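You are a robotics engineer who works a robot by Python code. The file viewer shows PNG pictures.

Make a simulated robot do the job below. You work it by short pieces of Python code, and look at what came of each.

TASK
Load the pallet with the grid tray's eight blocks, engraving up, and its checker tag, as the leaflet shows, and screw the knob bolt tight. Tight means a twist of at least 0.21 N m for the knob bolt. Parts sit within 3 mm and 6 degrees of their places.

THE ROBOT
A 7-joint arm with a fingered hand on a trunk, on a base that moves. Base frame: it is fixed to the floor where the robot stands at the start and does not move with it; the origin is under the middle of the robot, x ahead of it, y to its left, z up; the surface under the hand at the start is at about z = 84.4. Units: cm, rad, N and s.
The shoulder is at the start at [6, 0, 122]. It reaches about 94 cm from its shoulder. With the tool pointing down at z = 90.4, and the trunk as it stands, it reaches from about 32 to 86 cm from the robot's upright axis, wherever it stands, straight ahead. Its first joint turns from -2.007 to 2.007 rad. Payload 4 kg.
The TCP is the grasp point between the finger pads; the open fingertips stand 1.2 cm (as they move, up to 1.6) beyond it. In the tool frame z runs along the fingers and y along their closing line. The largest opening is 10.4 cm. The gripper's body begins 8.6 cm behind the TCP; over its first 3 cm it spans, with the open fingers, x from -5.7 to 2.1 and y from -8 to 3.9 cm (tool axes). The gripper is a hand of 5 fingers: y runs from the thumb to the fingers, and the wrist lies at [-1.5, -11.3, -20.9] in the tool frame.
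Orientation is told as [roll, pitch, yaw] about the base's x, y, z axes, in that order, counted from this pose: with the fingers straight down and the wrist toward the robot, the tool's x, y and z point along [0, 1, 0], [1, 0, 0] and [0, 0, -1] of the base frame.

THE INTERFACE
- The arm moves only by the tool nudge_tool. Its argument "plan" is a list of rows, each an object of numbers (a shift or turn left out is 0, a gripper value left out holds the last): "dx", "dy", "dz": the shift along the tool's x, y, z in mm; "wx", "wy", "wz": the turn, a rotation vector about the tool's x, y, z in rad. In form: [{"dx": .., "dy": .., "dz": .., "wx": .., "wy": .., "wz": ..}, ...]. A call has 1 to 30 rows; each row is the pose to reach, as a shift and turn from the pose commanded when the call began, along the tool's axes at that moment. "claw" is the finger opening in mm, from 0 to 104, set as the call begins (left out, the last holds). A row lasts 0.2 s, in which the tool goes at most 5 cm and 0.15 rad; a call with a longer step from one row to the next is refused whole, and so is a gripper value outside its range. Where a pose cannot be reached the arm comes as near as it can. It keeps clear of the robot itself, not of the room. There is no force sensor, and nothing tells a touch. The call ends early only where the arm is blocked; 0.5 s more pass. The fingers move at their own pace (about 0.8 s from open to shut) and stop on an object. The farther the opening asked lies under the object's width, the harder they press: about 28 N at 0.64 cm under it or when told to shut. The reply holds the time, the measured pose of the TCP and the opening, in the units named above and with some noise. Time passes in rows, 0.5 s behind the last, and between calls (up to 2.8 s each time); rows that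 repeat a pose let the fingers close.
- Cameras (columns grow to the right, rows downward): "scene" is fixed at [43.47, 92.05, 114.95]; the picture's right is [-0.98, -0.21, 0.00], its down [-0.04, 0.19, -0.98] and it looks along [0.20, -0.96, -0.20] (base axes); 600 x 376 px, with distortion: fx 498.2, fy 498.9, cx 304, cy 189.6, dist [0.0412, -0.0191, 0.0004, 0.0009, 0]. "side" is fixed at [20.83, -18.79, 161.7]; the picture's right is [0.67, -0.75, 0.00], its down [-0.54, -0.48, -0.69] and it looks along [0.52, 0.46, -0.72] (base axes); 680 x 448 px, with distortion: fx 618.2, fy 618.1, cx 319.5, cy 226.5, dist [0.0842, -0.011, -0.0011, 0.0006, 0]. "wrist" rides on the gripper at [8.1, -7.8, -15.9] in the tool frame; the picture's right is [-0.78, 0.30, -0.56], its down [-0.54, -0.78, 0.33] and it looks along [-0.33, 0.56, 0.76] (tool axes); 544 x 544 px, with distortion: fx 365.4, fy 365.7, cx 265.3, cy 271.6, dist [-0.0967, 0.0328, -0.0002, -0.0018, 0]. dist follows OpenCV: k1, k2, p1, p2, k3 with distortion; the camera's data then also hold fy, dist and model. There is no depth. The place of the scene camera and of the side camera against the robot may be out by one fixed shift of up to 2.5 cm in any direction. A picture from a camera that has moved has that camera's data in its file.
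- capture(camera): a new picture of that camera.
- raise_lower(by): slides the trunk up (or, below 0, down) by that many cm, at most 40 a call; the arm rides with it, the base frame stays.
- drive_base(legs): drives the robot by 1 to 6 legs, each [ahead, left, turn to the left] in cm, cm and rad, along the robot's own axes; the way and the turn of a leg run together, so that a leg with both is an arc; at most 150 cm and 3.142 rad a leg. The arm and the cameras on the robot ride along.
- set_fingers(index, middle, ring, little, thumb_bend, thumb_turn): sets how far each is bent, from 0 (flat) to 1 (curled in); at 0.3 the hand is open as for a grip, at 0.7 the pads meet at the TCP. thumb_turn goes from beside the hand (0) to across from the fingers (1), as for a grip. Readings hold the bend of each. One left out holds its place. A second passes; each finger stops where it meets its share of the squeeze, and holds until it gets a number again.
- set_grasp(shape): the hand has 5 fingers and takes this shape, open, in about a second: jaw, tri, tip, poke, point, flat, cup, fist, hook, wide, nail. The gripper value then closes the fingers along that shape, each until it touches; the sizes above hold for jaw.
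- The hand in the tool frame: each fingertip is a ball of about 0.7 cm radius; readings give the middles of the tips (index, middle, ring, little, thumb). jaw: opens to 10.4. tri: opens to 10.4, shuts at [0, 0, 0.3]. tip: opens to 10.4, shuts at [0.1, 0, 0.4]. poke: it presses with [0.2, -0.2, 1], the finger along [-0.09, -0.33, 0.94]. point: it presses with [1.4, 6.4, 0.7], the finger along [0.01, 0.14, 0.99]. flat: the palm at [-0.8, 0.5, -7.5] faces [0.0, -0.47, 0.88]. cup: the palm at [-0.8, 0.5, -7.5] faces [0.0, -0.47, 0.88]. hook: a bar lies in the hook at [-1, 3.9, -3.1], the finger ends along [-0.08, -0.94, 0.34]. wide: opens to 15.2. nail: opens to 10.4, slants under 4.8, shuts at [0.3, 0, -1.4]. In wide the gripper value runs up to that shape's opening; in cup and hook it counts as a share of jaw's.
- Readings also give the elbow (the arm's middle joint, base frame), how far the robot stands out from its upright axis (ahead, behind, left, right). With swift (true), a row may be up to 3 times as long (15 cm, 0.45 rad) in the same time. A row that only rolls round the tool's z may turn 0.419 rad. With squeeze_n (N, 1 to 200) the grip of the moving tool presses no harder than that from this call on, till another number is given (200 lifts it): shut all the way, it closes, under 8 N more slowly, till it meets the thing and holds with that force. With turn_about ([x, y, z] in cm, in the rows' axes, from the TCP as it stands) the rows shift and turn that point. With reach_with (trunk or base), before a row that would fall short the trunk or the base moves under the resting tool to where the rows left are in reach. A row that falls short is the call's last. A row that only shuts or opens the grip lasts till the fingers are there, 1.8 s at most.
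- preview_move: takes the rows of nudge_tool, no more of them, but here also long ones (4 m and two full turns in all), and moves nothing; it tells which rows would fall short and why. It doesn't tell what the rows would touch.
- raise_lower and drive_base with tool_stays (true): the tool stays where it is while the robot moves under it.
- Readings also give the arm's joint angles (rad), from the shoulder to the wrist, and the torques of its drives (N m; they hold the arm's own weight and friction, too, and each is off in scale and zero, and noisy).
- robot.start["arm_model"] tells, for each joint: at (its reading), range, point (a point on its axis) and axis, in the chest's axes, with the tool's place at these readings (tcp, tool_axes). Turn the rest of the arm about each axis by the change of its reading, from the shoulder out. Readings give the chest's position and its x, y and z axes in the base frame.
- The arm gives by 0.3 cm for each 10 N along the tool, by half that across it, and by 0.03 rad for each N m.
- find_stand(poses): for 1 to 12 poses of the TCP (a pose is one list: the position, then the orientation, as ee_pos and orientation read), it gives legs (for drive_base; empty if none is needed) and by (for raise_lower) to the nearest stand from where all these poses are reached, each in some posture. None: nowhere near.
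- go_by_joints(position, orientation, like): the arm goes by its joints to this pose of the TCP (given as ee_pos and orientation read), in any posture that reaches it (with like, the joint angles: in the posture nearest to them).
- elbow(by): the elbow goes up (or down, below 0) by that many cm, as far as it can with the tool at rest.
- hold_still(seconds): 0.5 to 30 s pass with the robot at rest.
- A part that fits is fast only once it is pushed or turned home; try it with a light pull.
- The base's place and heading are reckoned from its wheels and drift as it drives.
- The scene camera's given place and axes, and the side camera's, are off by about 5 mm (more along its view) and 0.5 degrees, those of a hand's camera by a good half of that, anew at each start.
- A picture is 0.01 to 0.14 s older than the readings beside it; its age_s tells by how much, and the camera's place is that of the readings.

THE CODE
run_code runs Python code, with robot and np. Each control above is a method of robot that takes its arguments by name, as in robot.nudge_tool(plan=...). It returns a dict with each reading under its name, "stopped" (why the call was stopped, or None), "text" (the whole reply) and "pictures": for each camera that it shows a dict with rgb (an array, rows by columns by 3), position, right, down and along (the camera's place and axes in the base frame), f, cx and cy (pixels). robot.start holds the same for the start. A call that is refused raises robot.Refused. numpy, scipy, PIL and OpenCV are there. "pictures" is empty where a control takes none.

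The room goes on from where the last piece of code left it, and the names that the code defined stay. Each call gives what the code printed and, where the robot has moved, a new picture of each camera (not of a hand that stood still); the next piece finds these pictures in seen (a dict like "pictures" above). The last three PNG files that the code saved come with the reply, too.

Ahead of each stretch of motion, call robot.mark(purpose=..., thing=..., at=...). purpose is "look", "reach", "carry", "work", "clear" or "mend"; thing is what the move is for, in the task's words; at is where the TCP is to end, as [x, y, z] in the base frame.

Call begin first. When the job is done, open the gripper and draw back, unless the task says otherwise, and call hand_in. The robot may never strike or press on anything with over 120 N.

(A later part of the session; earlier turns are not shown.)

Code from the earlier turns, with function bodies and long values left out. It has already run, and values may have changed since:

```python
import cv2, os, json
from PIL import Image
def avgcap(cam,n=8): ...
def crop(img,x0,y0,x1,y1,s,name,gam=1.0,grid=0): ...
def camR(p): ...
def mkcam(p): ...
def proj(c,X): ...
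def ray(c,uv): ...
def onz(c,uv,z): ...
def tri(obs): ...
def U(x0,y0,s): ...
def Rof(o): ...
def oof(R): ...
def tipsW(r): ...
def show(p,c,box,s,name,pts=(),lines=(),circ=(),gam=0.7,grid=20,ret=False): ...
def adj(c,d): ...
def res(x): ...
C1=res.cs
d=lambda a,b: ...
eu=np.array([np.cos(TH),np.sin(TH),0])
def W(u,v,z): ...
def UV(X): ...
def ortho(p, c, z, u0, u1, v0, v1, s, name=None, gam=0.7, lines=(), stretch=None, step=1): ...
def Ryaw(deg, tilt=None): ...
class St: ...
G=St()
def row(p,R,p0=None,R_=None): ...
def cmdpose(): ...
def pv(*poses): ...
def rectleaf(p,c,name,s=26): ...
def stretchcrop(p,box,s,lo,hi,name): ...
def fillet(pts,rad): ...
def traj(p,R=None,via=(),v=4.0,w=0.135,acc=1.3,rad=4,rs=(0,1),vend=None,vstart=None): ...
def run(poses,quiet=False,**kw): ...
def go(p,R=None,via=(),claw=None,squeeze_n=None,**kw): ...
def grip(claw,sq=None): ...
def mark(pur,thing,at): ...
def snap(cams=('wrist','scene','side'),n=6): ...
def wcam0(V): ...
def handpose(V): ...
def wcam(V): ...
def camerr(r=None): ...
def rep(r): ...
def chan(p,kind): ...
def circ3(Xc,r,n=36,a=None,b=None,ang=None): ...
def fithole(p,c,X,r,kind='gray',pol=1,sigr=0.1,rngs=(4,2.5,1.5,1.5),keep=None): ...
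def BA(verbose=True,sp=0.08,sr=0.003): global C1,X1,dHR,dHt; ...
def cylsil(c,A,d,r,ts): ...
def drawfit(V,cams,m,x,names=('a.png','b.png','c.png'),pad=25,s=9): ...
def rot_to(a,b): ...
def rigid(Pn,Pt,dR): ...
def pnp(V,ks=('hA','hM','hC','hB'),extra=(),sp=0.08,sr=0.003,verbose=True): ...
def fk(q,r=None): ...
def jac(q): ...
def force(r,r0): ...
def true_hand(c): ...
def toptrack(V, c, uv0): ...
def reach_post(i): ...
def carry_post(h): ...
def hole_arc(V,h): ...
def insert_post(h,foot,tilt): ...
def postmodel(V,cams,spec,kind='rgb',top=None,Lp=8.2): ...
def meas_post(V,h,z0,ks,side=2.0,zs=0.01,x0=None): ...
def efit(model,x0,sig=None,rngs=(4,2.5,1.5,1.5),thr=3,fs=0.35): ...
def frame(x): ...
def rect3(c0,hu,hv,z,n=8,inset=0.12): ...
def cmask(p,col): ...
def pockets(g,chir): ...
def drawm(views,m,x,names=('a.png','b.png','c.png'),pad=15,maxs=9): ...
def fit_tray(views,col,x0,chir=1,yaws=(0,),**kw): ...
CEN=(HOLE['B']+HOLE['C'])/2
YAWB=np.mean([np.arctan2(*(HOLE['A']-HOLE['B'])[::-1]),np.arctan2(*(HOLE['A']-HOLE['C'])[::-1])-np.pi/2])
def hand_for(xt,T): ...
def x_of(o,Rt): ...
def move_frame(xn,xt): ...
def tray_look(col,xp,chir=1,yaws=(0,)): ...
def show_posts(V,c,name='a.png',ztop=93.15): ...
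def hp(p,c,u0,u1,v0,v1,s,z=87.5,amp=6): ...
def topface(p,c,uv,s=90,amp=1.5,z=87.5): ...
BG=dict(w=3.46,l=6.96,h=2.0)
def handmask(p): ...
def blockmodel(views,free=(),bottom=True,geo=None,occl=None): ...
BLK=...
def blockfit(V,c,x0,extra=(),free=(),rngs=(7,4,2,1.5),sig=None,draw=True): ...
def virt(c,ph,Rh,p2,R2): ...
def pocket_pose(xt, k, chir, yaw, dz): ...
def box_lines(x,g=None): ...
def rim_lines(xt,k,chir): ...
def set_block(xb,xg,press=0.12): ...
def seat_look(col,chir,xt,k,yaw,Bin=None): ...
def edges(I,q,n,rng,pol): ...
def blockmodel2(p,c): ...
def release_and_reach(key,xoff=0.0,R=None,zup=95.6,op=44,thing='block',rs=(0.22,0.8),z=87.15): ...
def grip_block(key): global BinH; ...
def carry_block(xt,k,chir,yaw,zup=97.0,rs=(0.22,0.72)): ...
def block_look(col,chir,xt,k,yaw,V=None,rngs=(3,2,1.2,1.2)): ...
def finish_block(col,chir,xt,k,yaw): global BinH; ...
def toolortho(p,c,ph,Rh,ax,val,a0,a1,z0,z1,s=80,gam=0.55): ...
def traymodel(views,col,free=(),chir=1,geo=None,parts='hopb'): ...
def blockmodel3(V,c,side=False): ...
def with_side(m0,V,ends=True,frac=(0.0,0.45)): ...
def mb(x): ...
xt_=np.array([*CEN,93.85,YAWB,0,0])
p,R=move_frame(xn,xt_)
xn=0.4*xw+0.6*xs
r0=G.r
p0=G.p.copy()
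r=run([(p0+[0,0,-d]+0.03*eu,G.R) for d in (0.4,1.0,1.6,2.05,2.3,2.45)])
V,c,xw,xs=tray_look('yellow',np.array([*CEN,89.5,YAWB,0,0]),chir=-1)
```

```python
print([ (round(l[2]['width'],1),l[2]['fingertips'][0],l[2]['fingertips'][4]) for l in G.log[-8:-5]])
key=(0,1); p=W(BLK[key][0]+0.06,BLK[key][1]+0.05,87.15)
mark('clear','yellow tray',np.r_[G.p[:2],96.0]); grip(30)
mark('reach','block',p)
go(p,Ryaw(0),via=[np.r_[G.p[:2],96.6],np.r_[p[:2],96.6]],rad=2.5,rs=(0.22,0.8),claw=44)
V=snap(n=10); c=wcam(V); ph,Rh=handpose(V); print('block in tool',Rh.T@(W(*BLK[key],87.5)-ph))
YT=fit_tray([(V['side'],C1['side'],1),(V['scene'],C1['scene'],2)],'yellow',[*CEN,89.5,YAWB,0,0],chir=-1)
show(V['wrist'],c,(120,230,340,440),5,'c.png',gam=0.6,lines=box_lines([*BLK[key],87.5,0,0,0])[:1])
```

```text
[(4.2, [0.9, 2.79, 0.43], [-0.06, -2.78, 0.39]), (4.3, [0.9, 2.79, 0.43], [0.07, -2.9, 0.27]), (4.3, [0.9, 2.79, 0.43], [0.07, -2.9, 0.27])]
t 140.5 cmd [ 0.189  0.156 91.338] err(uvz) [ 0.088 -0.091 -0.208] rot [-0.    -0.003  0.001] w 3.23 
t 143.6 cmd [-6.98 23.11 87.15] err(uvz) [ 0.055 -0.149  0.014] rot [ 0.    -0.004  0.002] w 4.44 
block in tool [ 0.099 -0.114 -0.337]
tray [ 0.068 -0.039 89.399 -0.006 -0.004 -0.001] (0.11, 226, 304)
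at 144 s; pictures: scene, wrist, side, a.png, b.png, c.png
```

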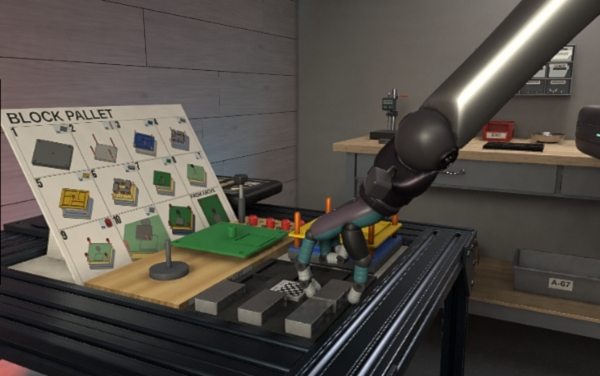

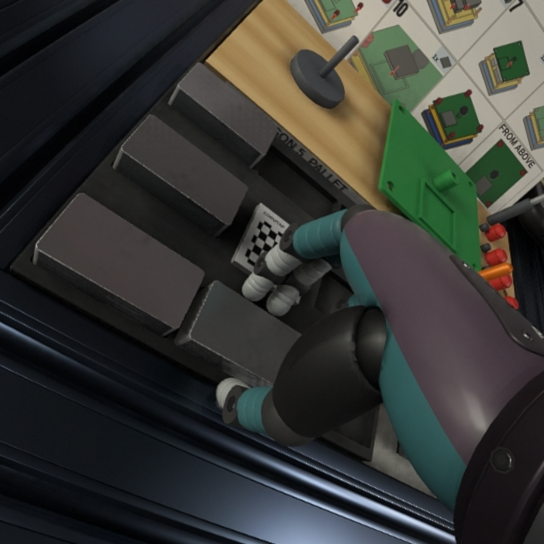

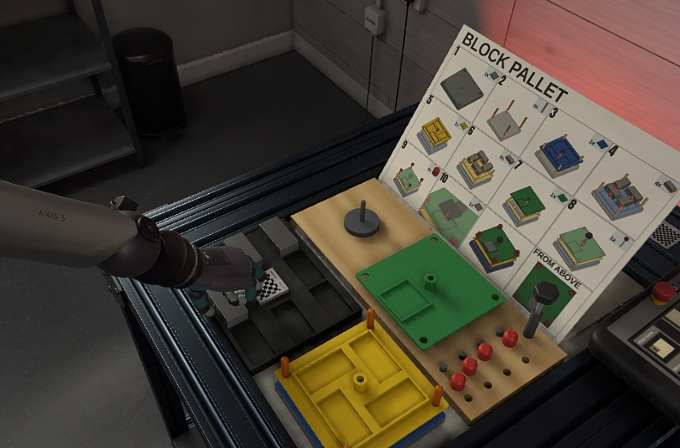

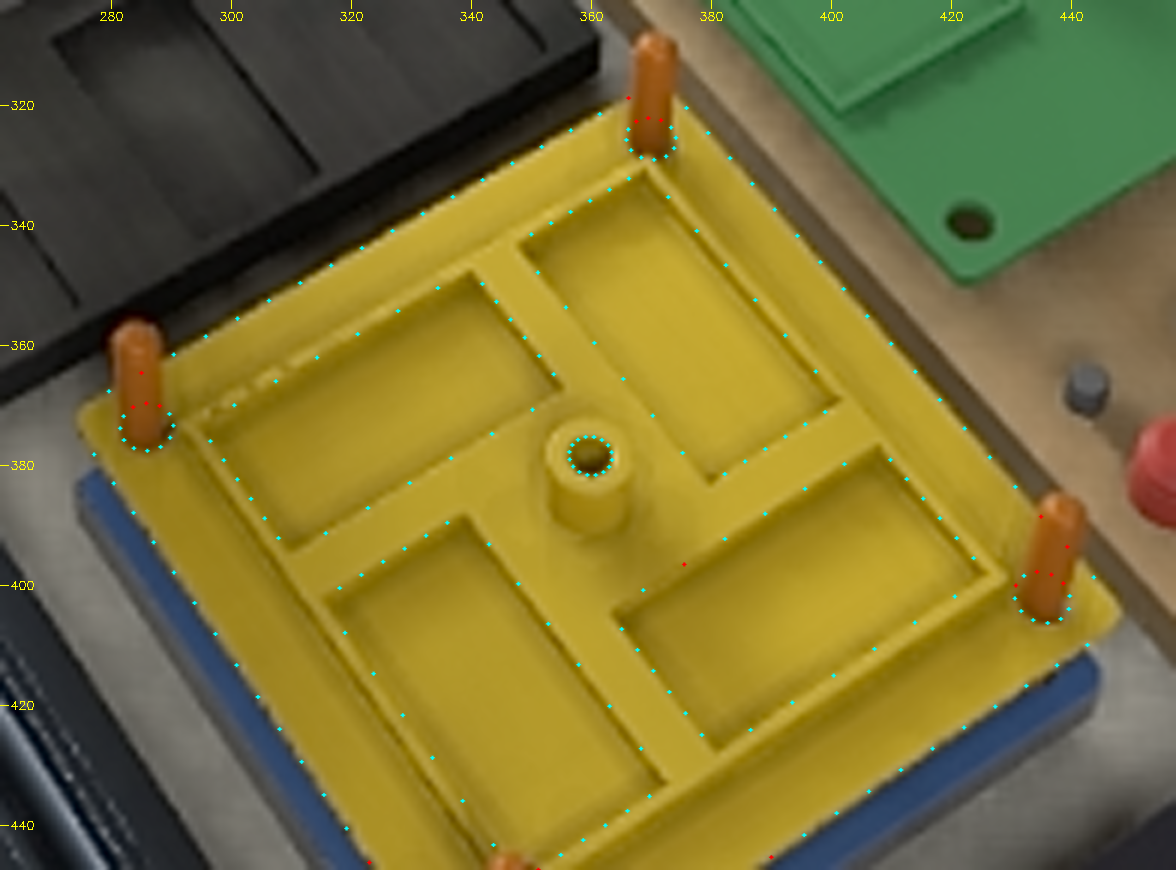

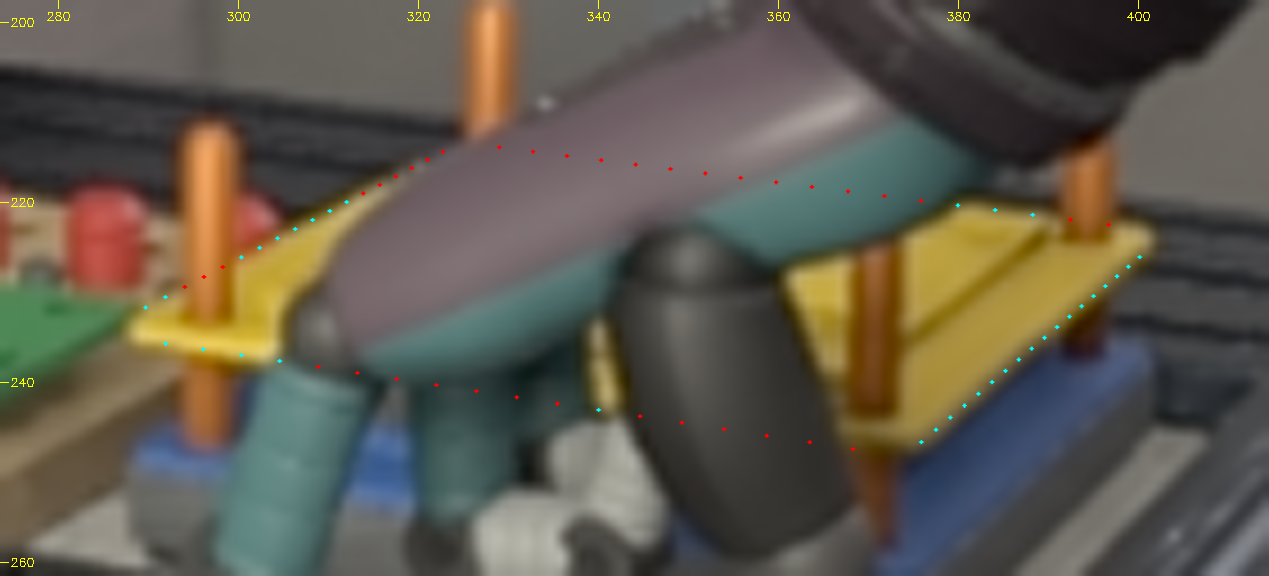

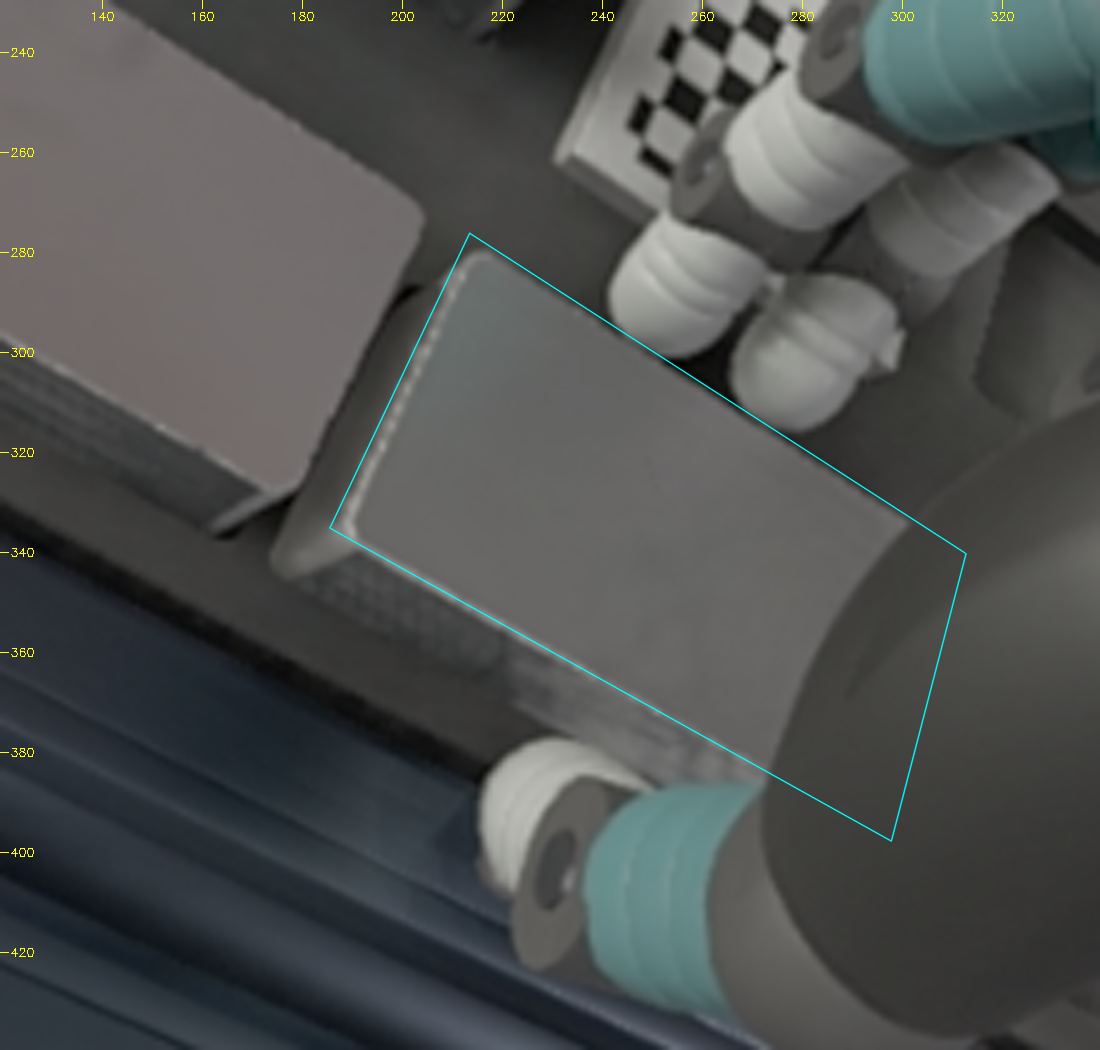

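```python
pw=avgcap('wrist',60); im=pw['f32']; g=im.mean(2)
hp=cv2.GaussianBlur(g,(0,0),0.6)-cv2.GaussianBlur(g,(0,0),5)
crop=hp[50:420,20:320]
out=np.clip(128+crop*28,0,255).astype(np.uint8)
Image.fromarray(cv2.resize(out,None,fx=3.5,fy=3.5,interpolation=cv2.INTER_CUBIC)).save('a.png')
show(pw,c,(20,50,320,420),3.5,'b.png',gam=0.55)
```

```text
at 144 s; pictures: a.png, b.png
```

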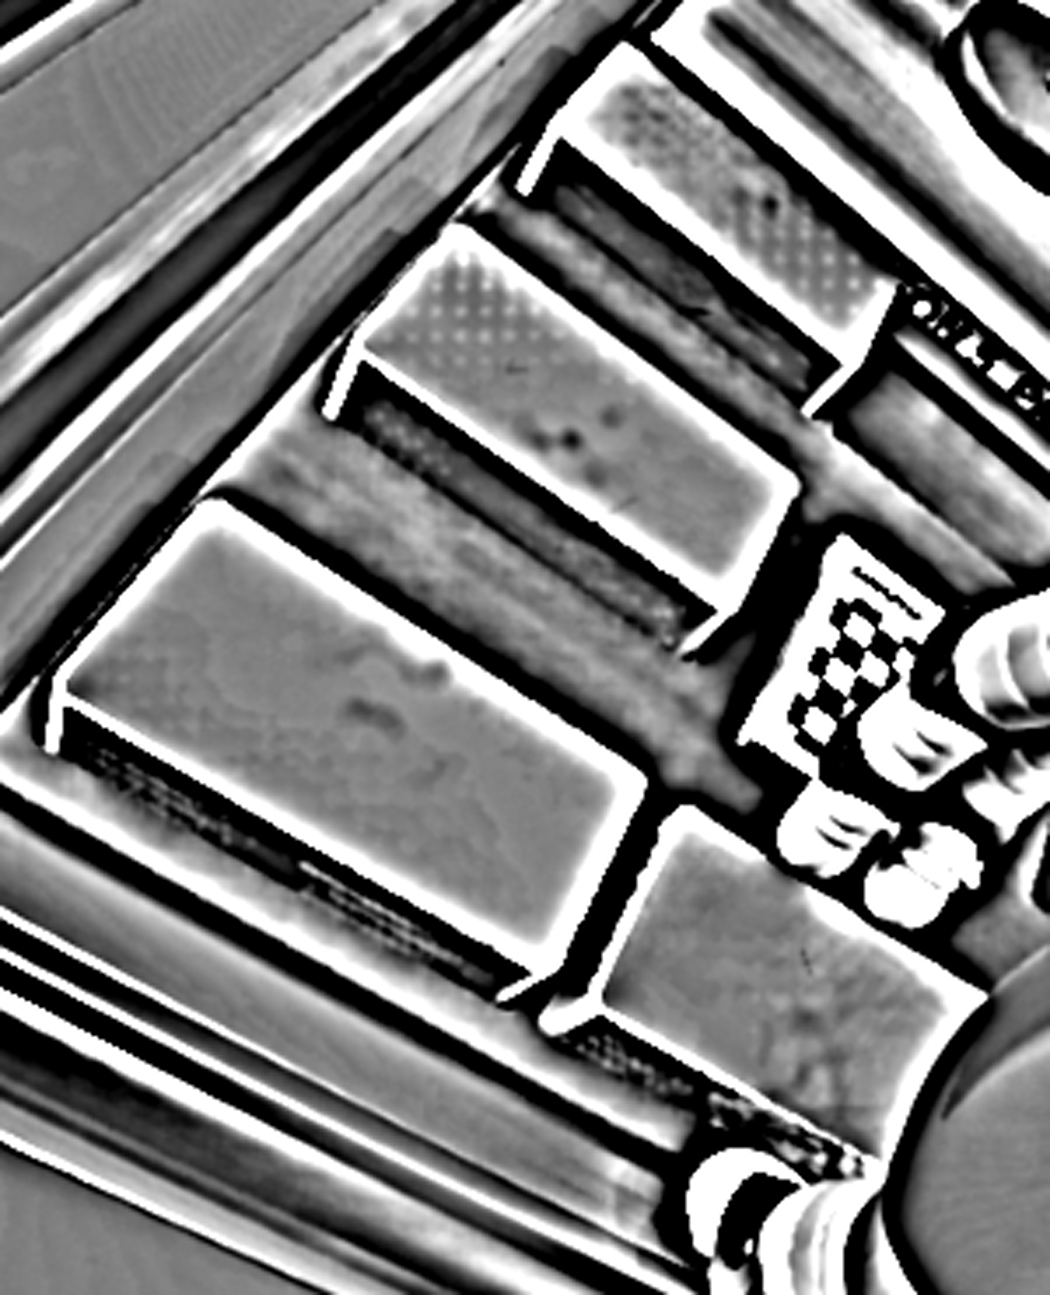

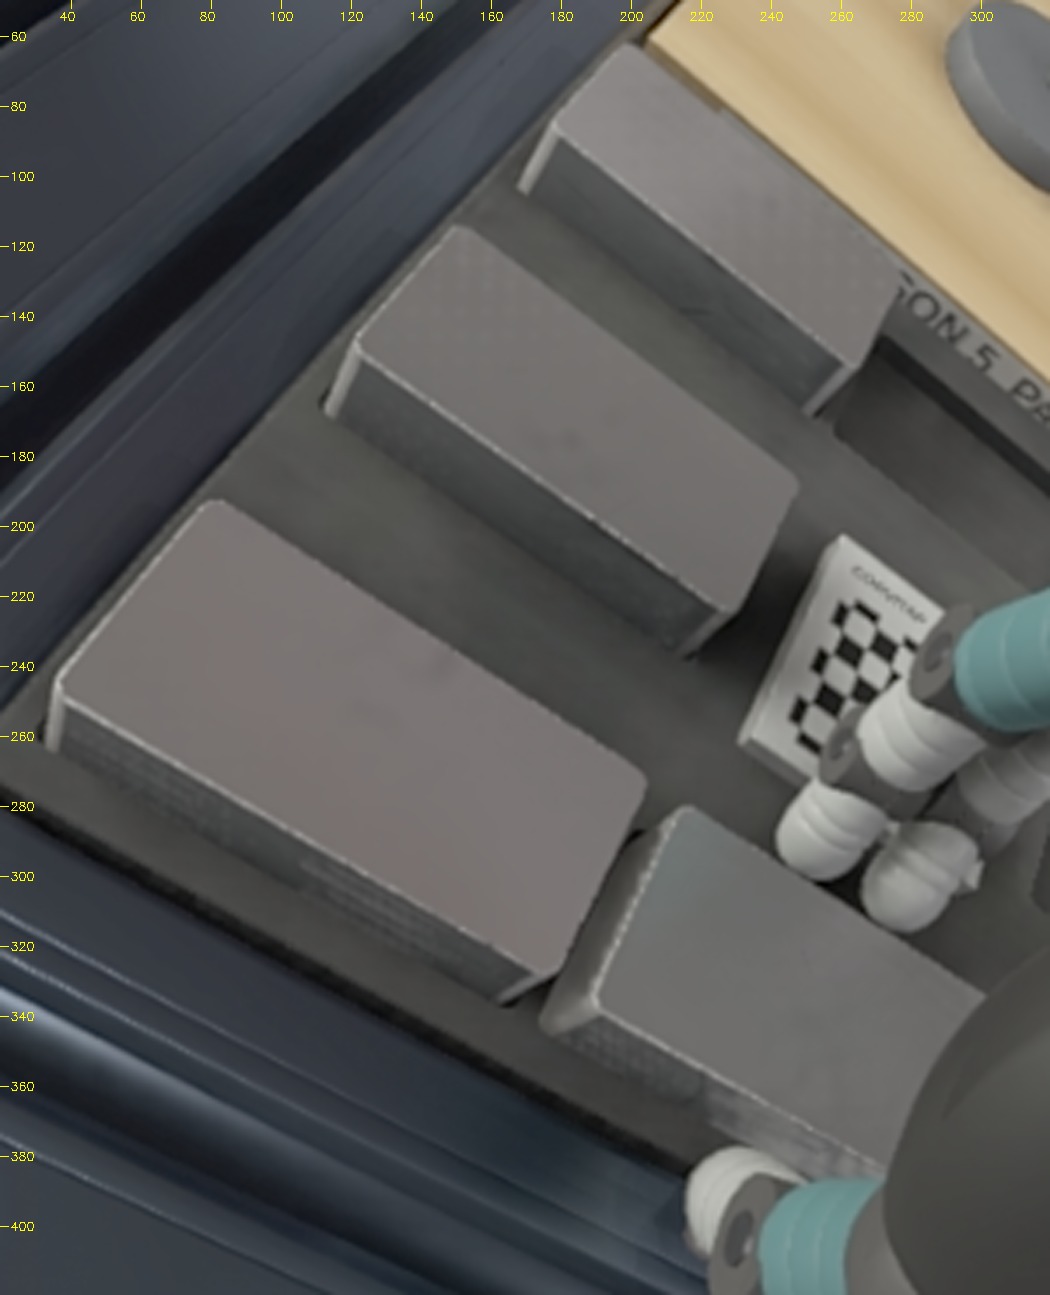

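```python
YT=np.array([0.06,-0.045,89.43,-0.006,0,0]); PK=[0,1,2,3]
grip_block((0,1))
carry_block(YT,1,-1,-90,zup=97.0)
V,c,xb,xg,ph,Rh=block_look('yellow',-1,YT,1,-90)
```

```text
t 145.3 cmd [-6.98 23.11 87.15] err(uvz) [ 0.043 -0.156  0.009] rot [-0.    -0.004  0.002] w 2.8 
[[0.79, 2.08, 0.41], [-0.84, 1.99, 0.37], [-2.39, -0.67, -6.24], [-3.62, -0.7, -6.72], [0.08, -2.29, 0.26]]
in grid [-7.068 22.946 87.499 -0.02   0.003 -0.   ] (0.11, 35, 64)
BinH [-0.007 -0.13  -0.341]
t 149.6 cmd [-2.315  4.073 92.17 ] err(uvz) [ 0.066 -0.203 -0.035] rot [-0.006 -0.004 -0.002] w 2.8 
[[0.9, 1.97, 0.4], [-0.84, 1.99, 0.37], [-2.5, -0.37, -6.65], [-3.82, -0.62, -6.96], [-0.13, -2.25, 0.26]]
tray seen [ 0.176 -0.112 89.493 -0.005 -0.001  0.002] (0.12, 127, 184)
pred-goal [-0.042 -0.057  0.812 -0.003 -0.004  0.003]
fit-goal  [-0.115 -0.009  0.811  0.029 -0.033  0.023] (0.2, 47, 96)
bottom off [-0.043 -0.058]
at 150 s; pictures: scene, wrist, side, c.png, a.png, b.png
```

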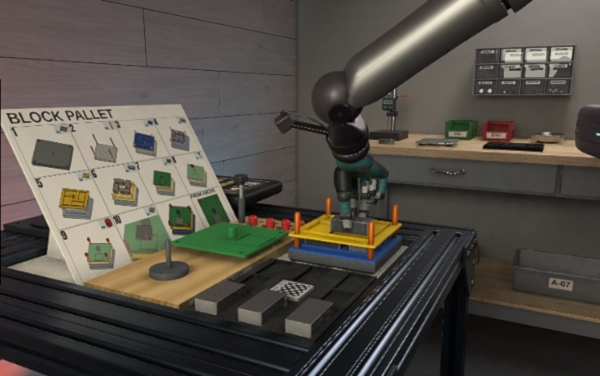

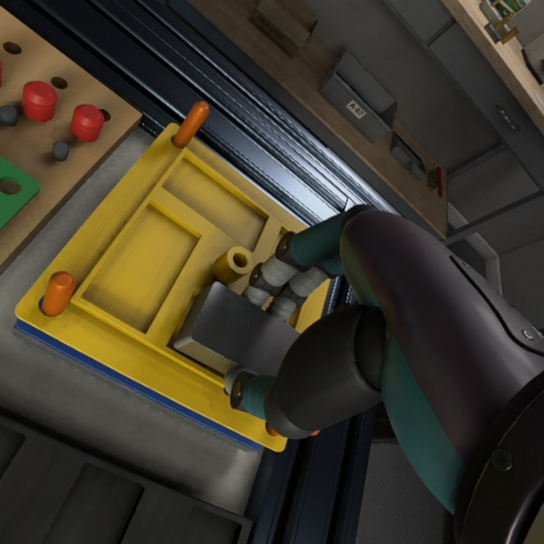

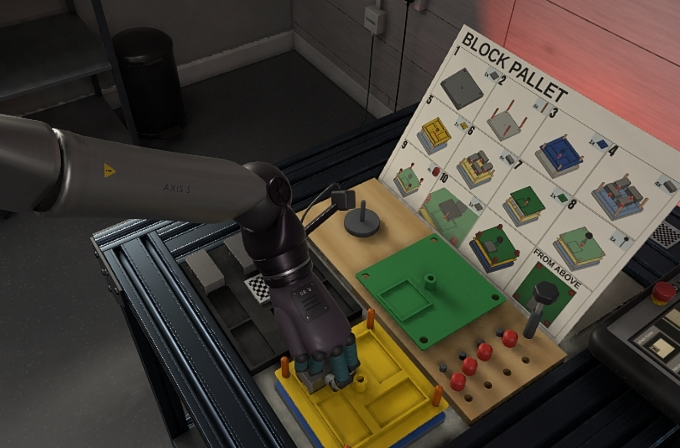

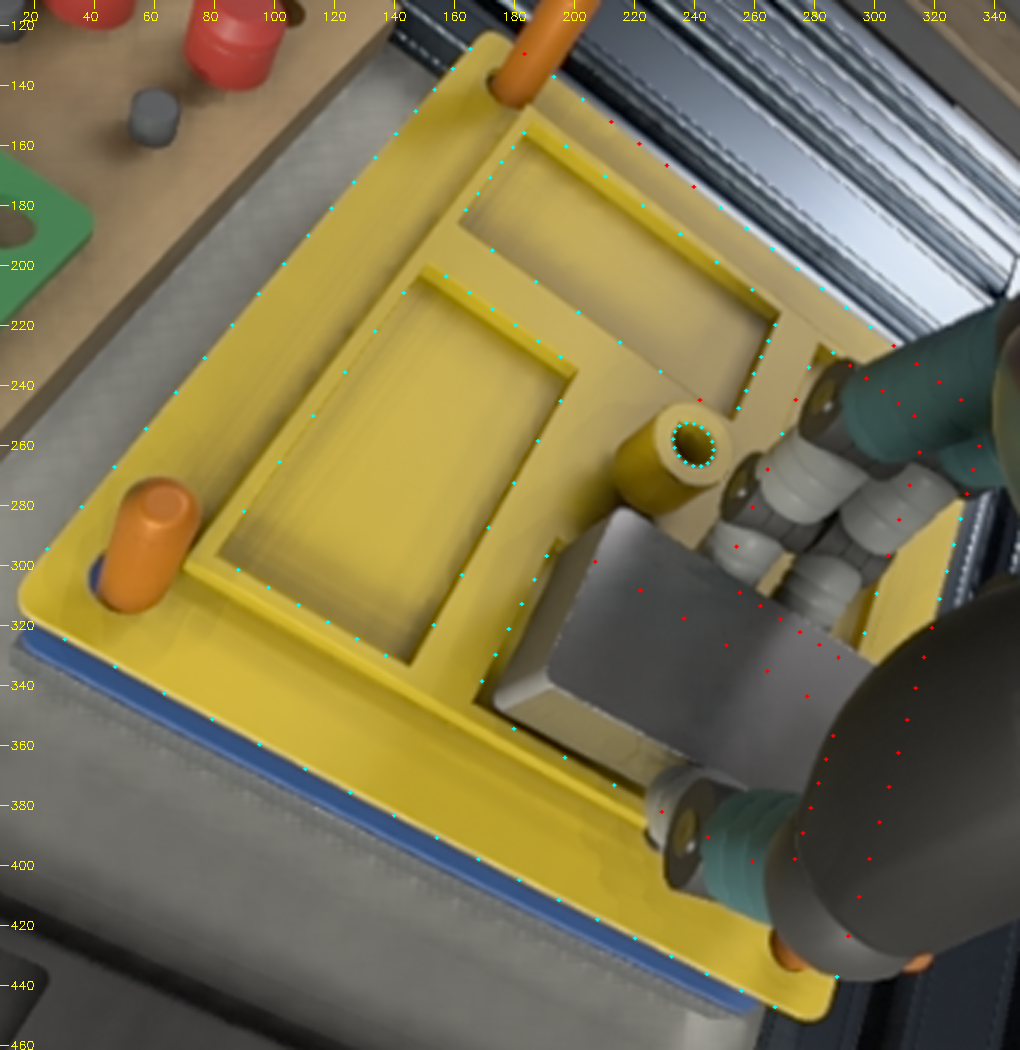

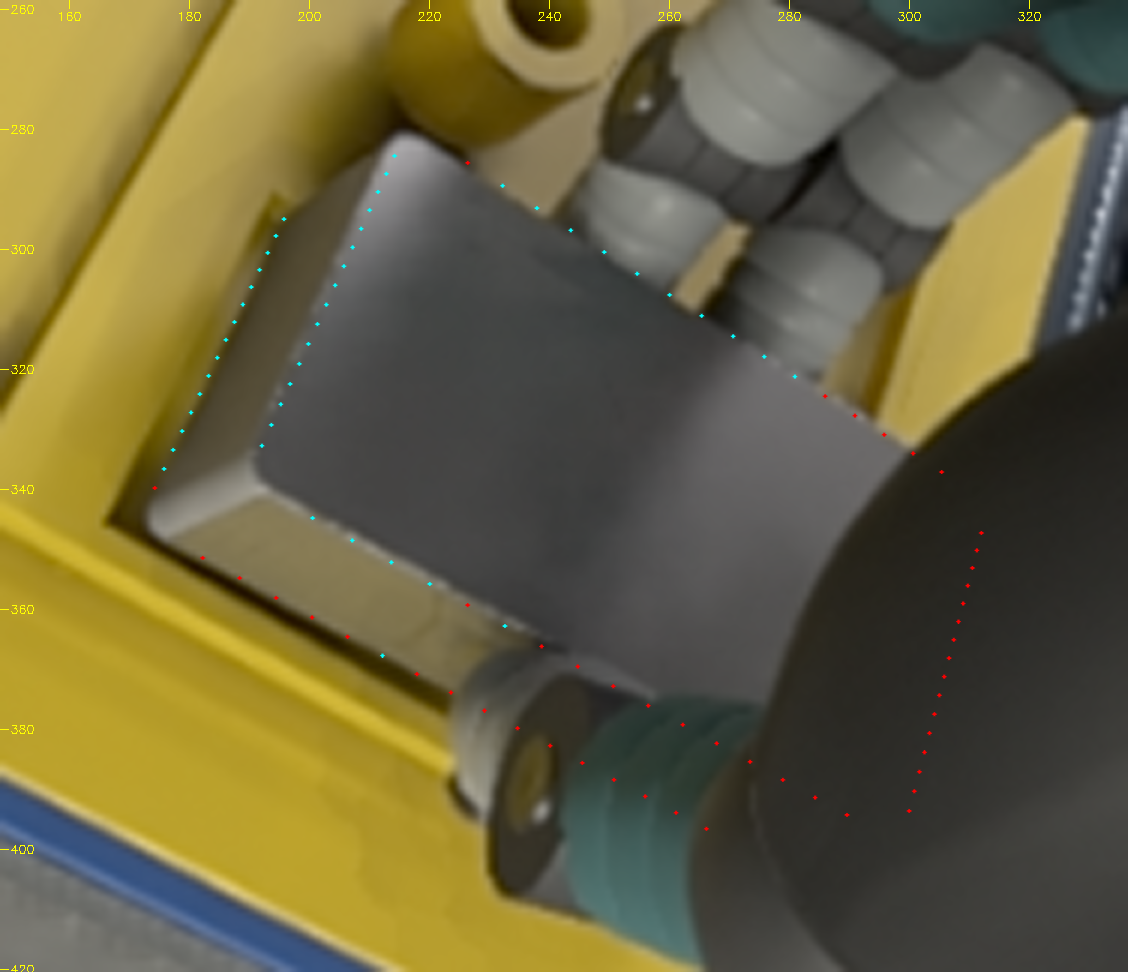

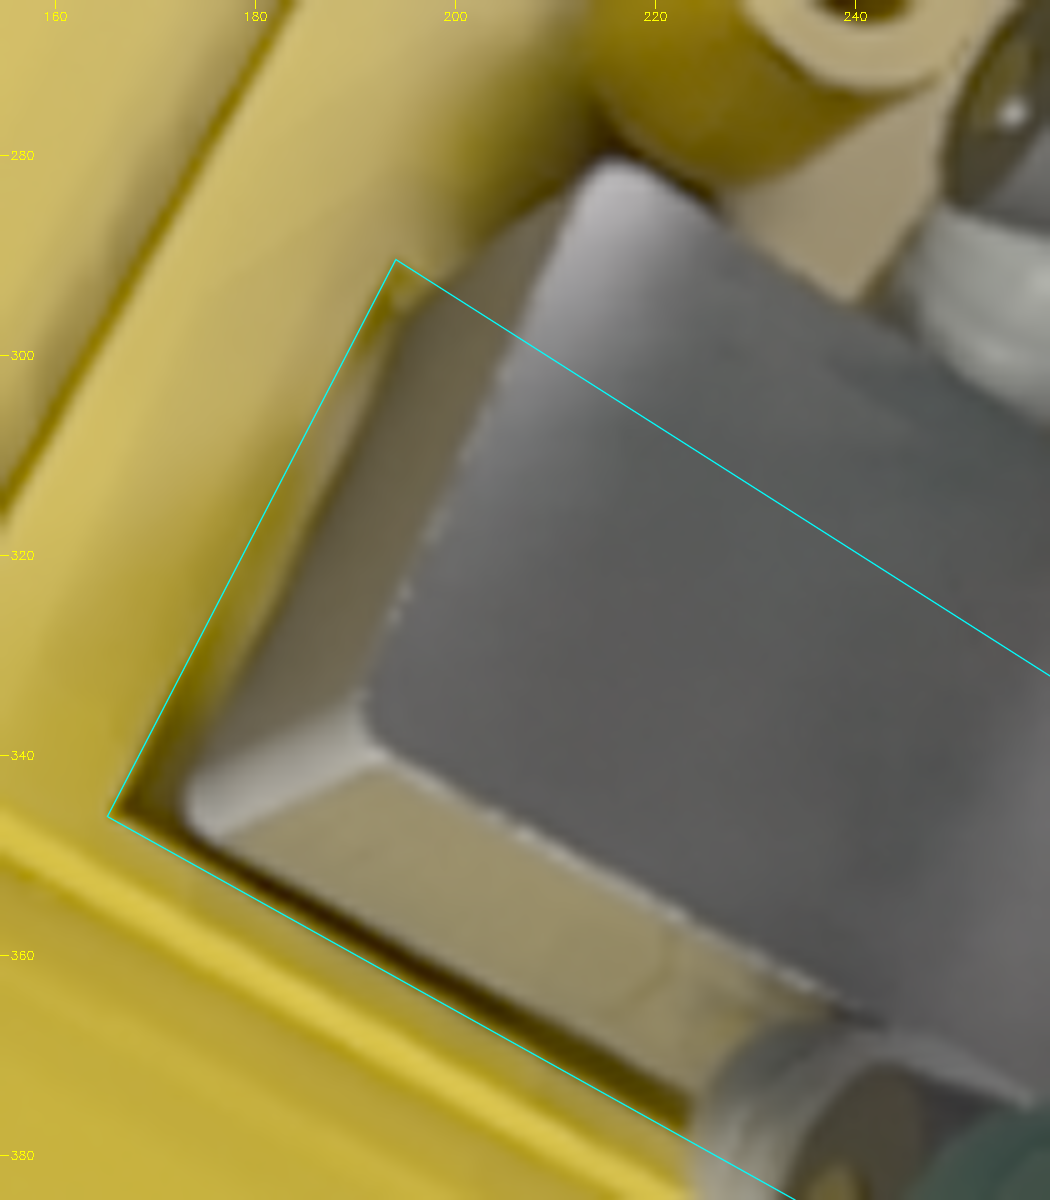

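```python
def blend(xb,f=0.5):
    o,Rb=frame(xb); bot=o-Rb[:,2]*BG['h']; x=xb.copy(); x[4:6]*=f; _,R2=frame(x); return x_of(bot+R2[:,2]*BG['h'],R2)
xb=blend(xb); print(xb-xg)
V,c=finish_block('yellow',-1,YT,1,-90)
```

```text
[-0.079 -0.033  0.812  0.029 -0.016  0.011]
t 151.1 cmd [-2.241  4.107 91.236] err(uvz) [ 0.107 -0.243  0.106] rot [-0.007 -0.002  0.002] w 2.8 
F [-0.034  0.258  0.487] [[0.9, 1.97, 0.4], [-0.84, 1.99, 0.37], [-2.5, -0.37, -6.65], [-3.82, -0.62, -6.96], [0.0, -2.38, 0.29]]
tray seen [ 0.172 -0.104 89.528 -0.004  0.     0.   ] (0.1, 122, 184)
pred-goal [ 0.048 -0.045 -0.023  0.003 -0.     0.002]
at 151 s; pictures: scene, wrist, side, a.png, b.png
```

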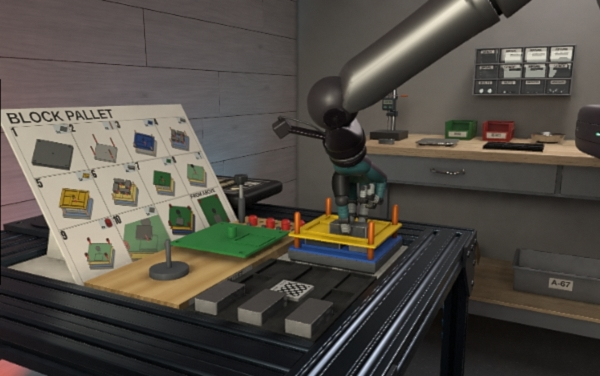

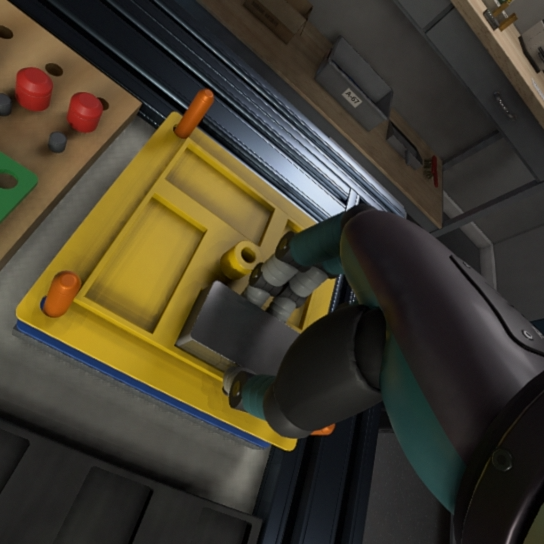

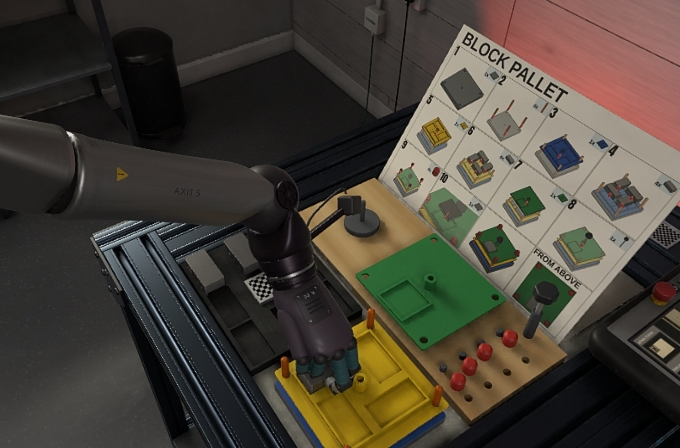

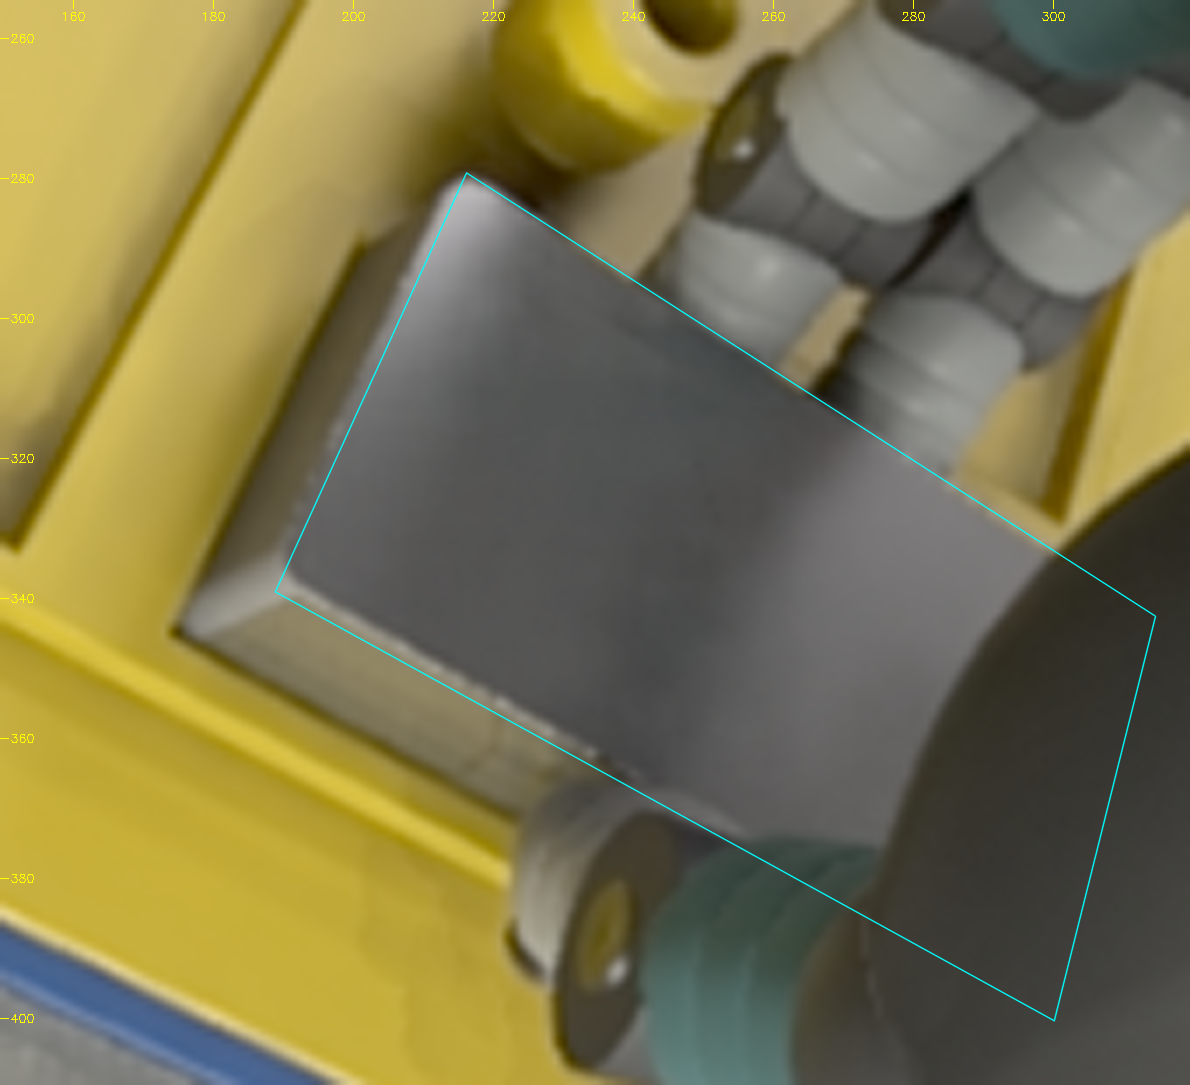

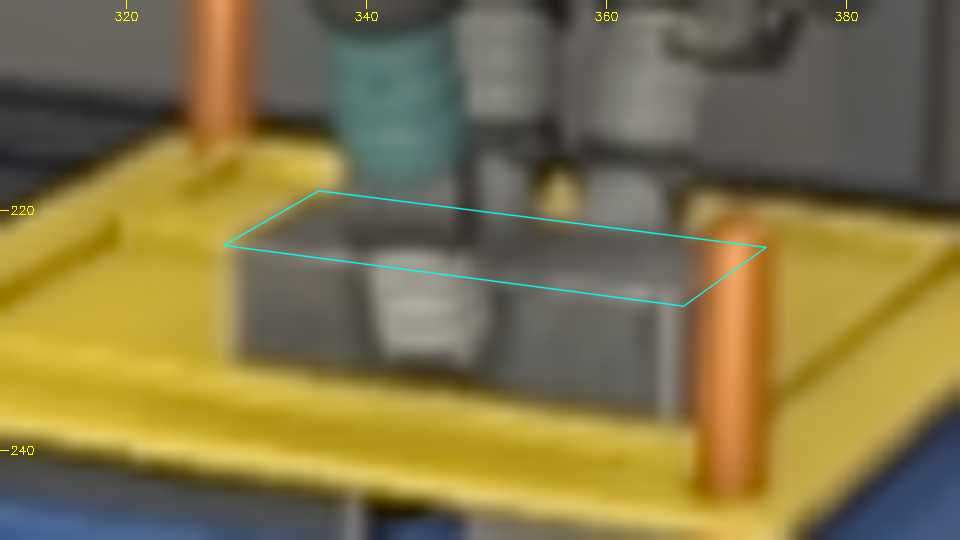

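```python
V=release_and_reach((0,2),zup=95.8,op=43)
q=proj(C1['side'],W(*YT[:3])); show(V['side'],C1['side'],(q[0]-90,q[1]-80,q[0]+90,q[1]+62),6,'b.png',lines=box_lines(pocket_pose(YT,1,-1,-90,0))[:1])
```

```text
t 152.5 cmd [-2.241  4.107 91.236] err(uvz) [ 0.05  -0.204  0.062] rot [-0.007 -0.003  0.001] w 4.31 
t 157.0 cmd [-6.98 30.6  87.15] err(uvz) [-0.105 -0.083  0.065] rot [-0.002 -0.005  0.005] w 4.37 
block in tool [ 0.032  0.047 -0.285]
at 157 s; pictures: scene, wrist, side, a.png, b.png
```

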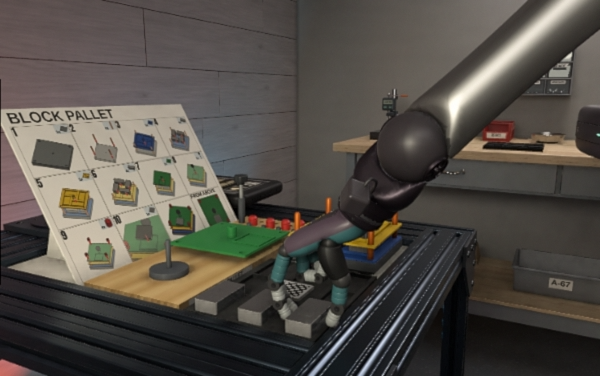

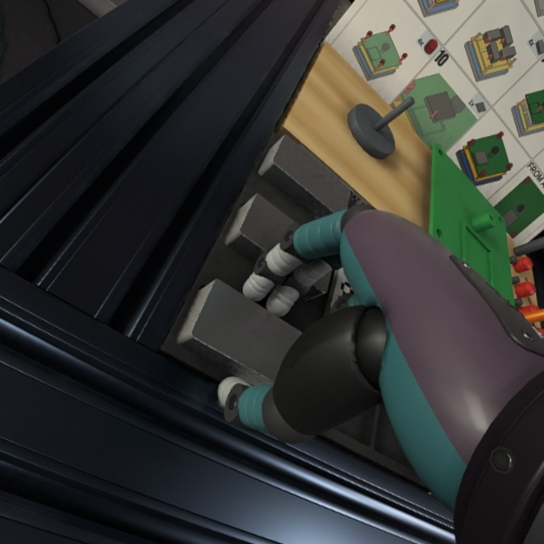

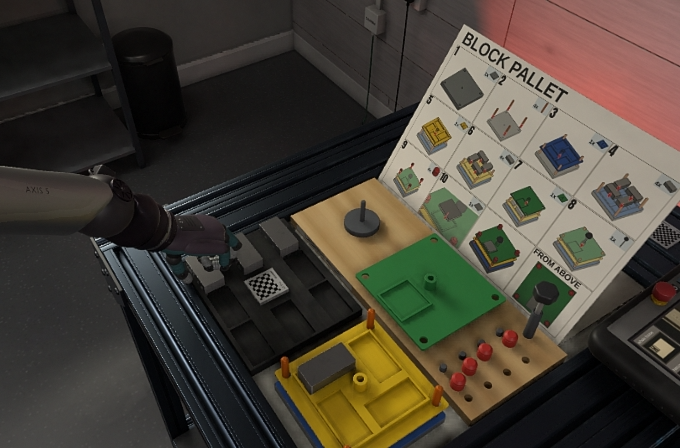

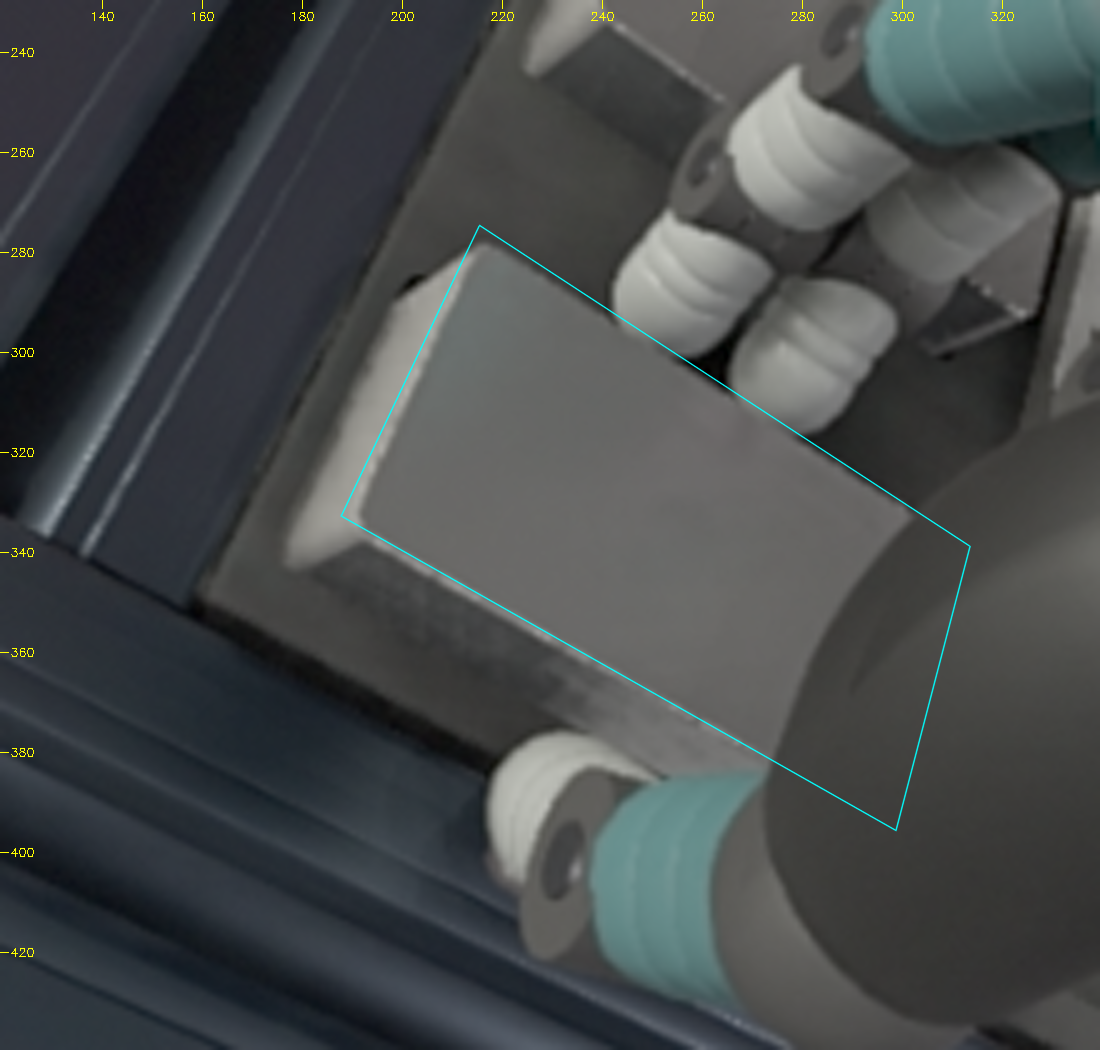

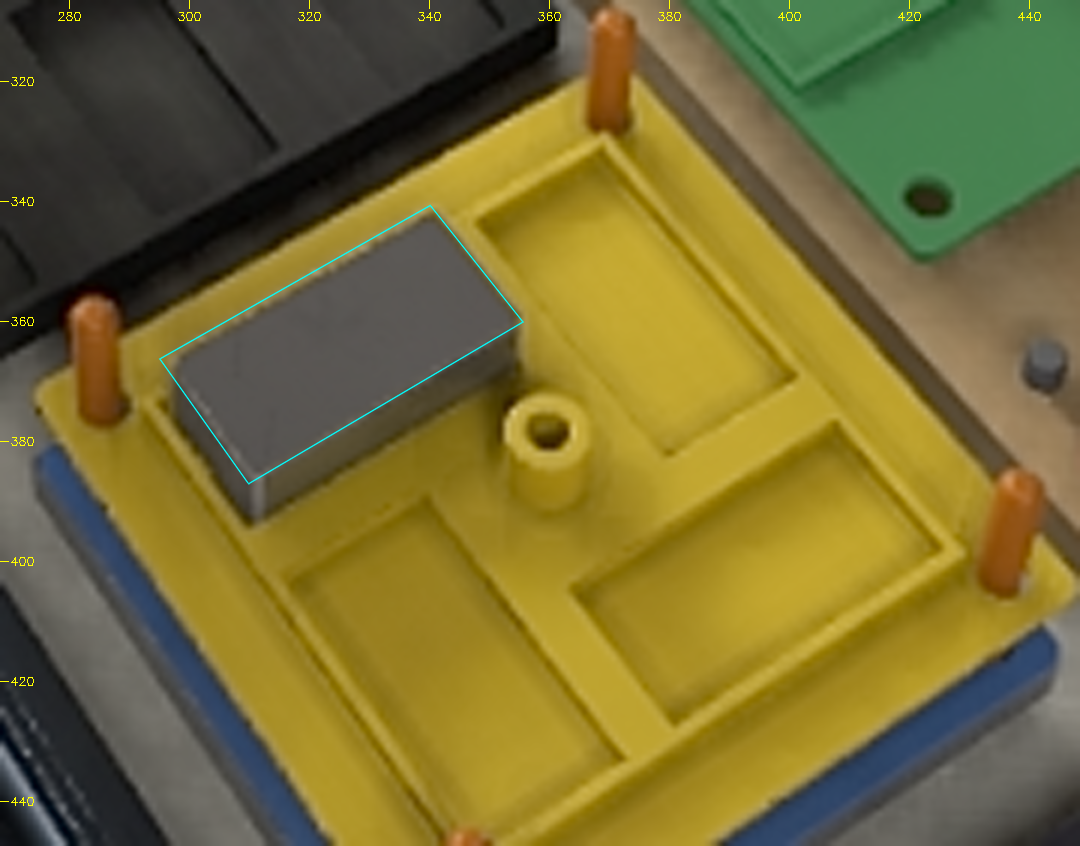

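```python
PK=[0,2,3]
grip_block((0,2))
carry_block(YT,0,-1,0,zup=97.0)
V,c,xb,xg,ph,Rh=block_look('yellow',-1,YT,0,0)
```

```text
t 158.2 cmd [-6.98 30.6  87.15] err(uvz) [-0.102 -0.074  0.009] rot [-0.001 -0.005  0.005] w 3.04 
[[0.82, 2.1, 0.28], [-0.81, 2.11, 0.4], [-2.52, -0.76, -5.91], [-3.59, -0.73, -6.48], [-0.03, -2.24, 0.29]]
in grid [-7.139 30.537 87.499 -0.011  0.003  0.   ] (0.13, 36, 64)
BinH [ 0.011 -0.055 -0.341]
t 162.0 cmd [-4.051 -2.361 92.17 ] err(uvz) [ 0.004 -0.159 -0.018] rot [ 0.002 -0.002  0.004] w 2.79 
[[0.9, 2.19, 0.5], [-0.81, 2.11, 0.4], [-2.56, -0.49, -6.45], [-3.69, -0.5, -6.94], [-0.03, -2.24, 0.29]]
tray seen [ 0.    -0.037 89.433 -0.002 -0.003  0.004] (0.18, 105, 160)
pred-goal [ 0.061 -0.084  0.88   0.     0.002 -0.007]
fit-goal  [ 0.05  -0.097  0.872  0.003  0.021  0.014] (0.1, 57, 96)
bottom off [ 0.005 -0.127]
at 162 s; pictures: scene, wrist, side, c.png, a.png, b.png
```

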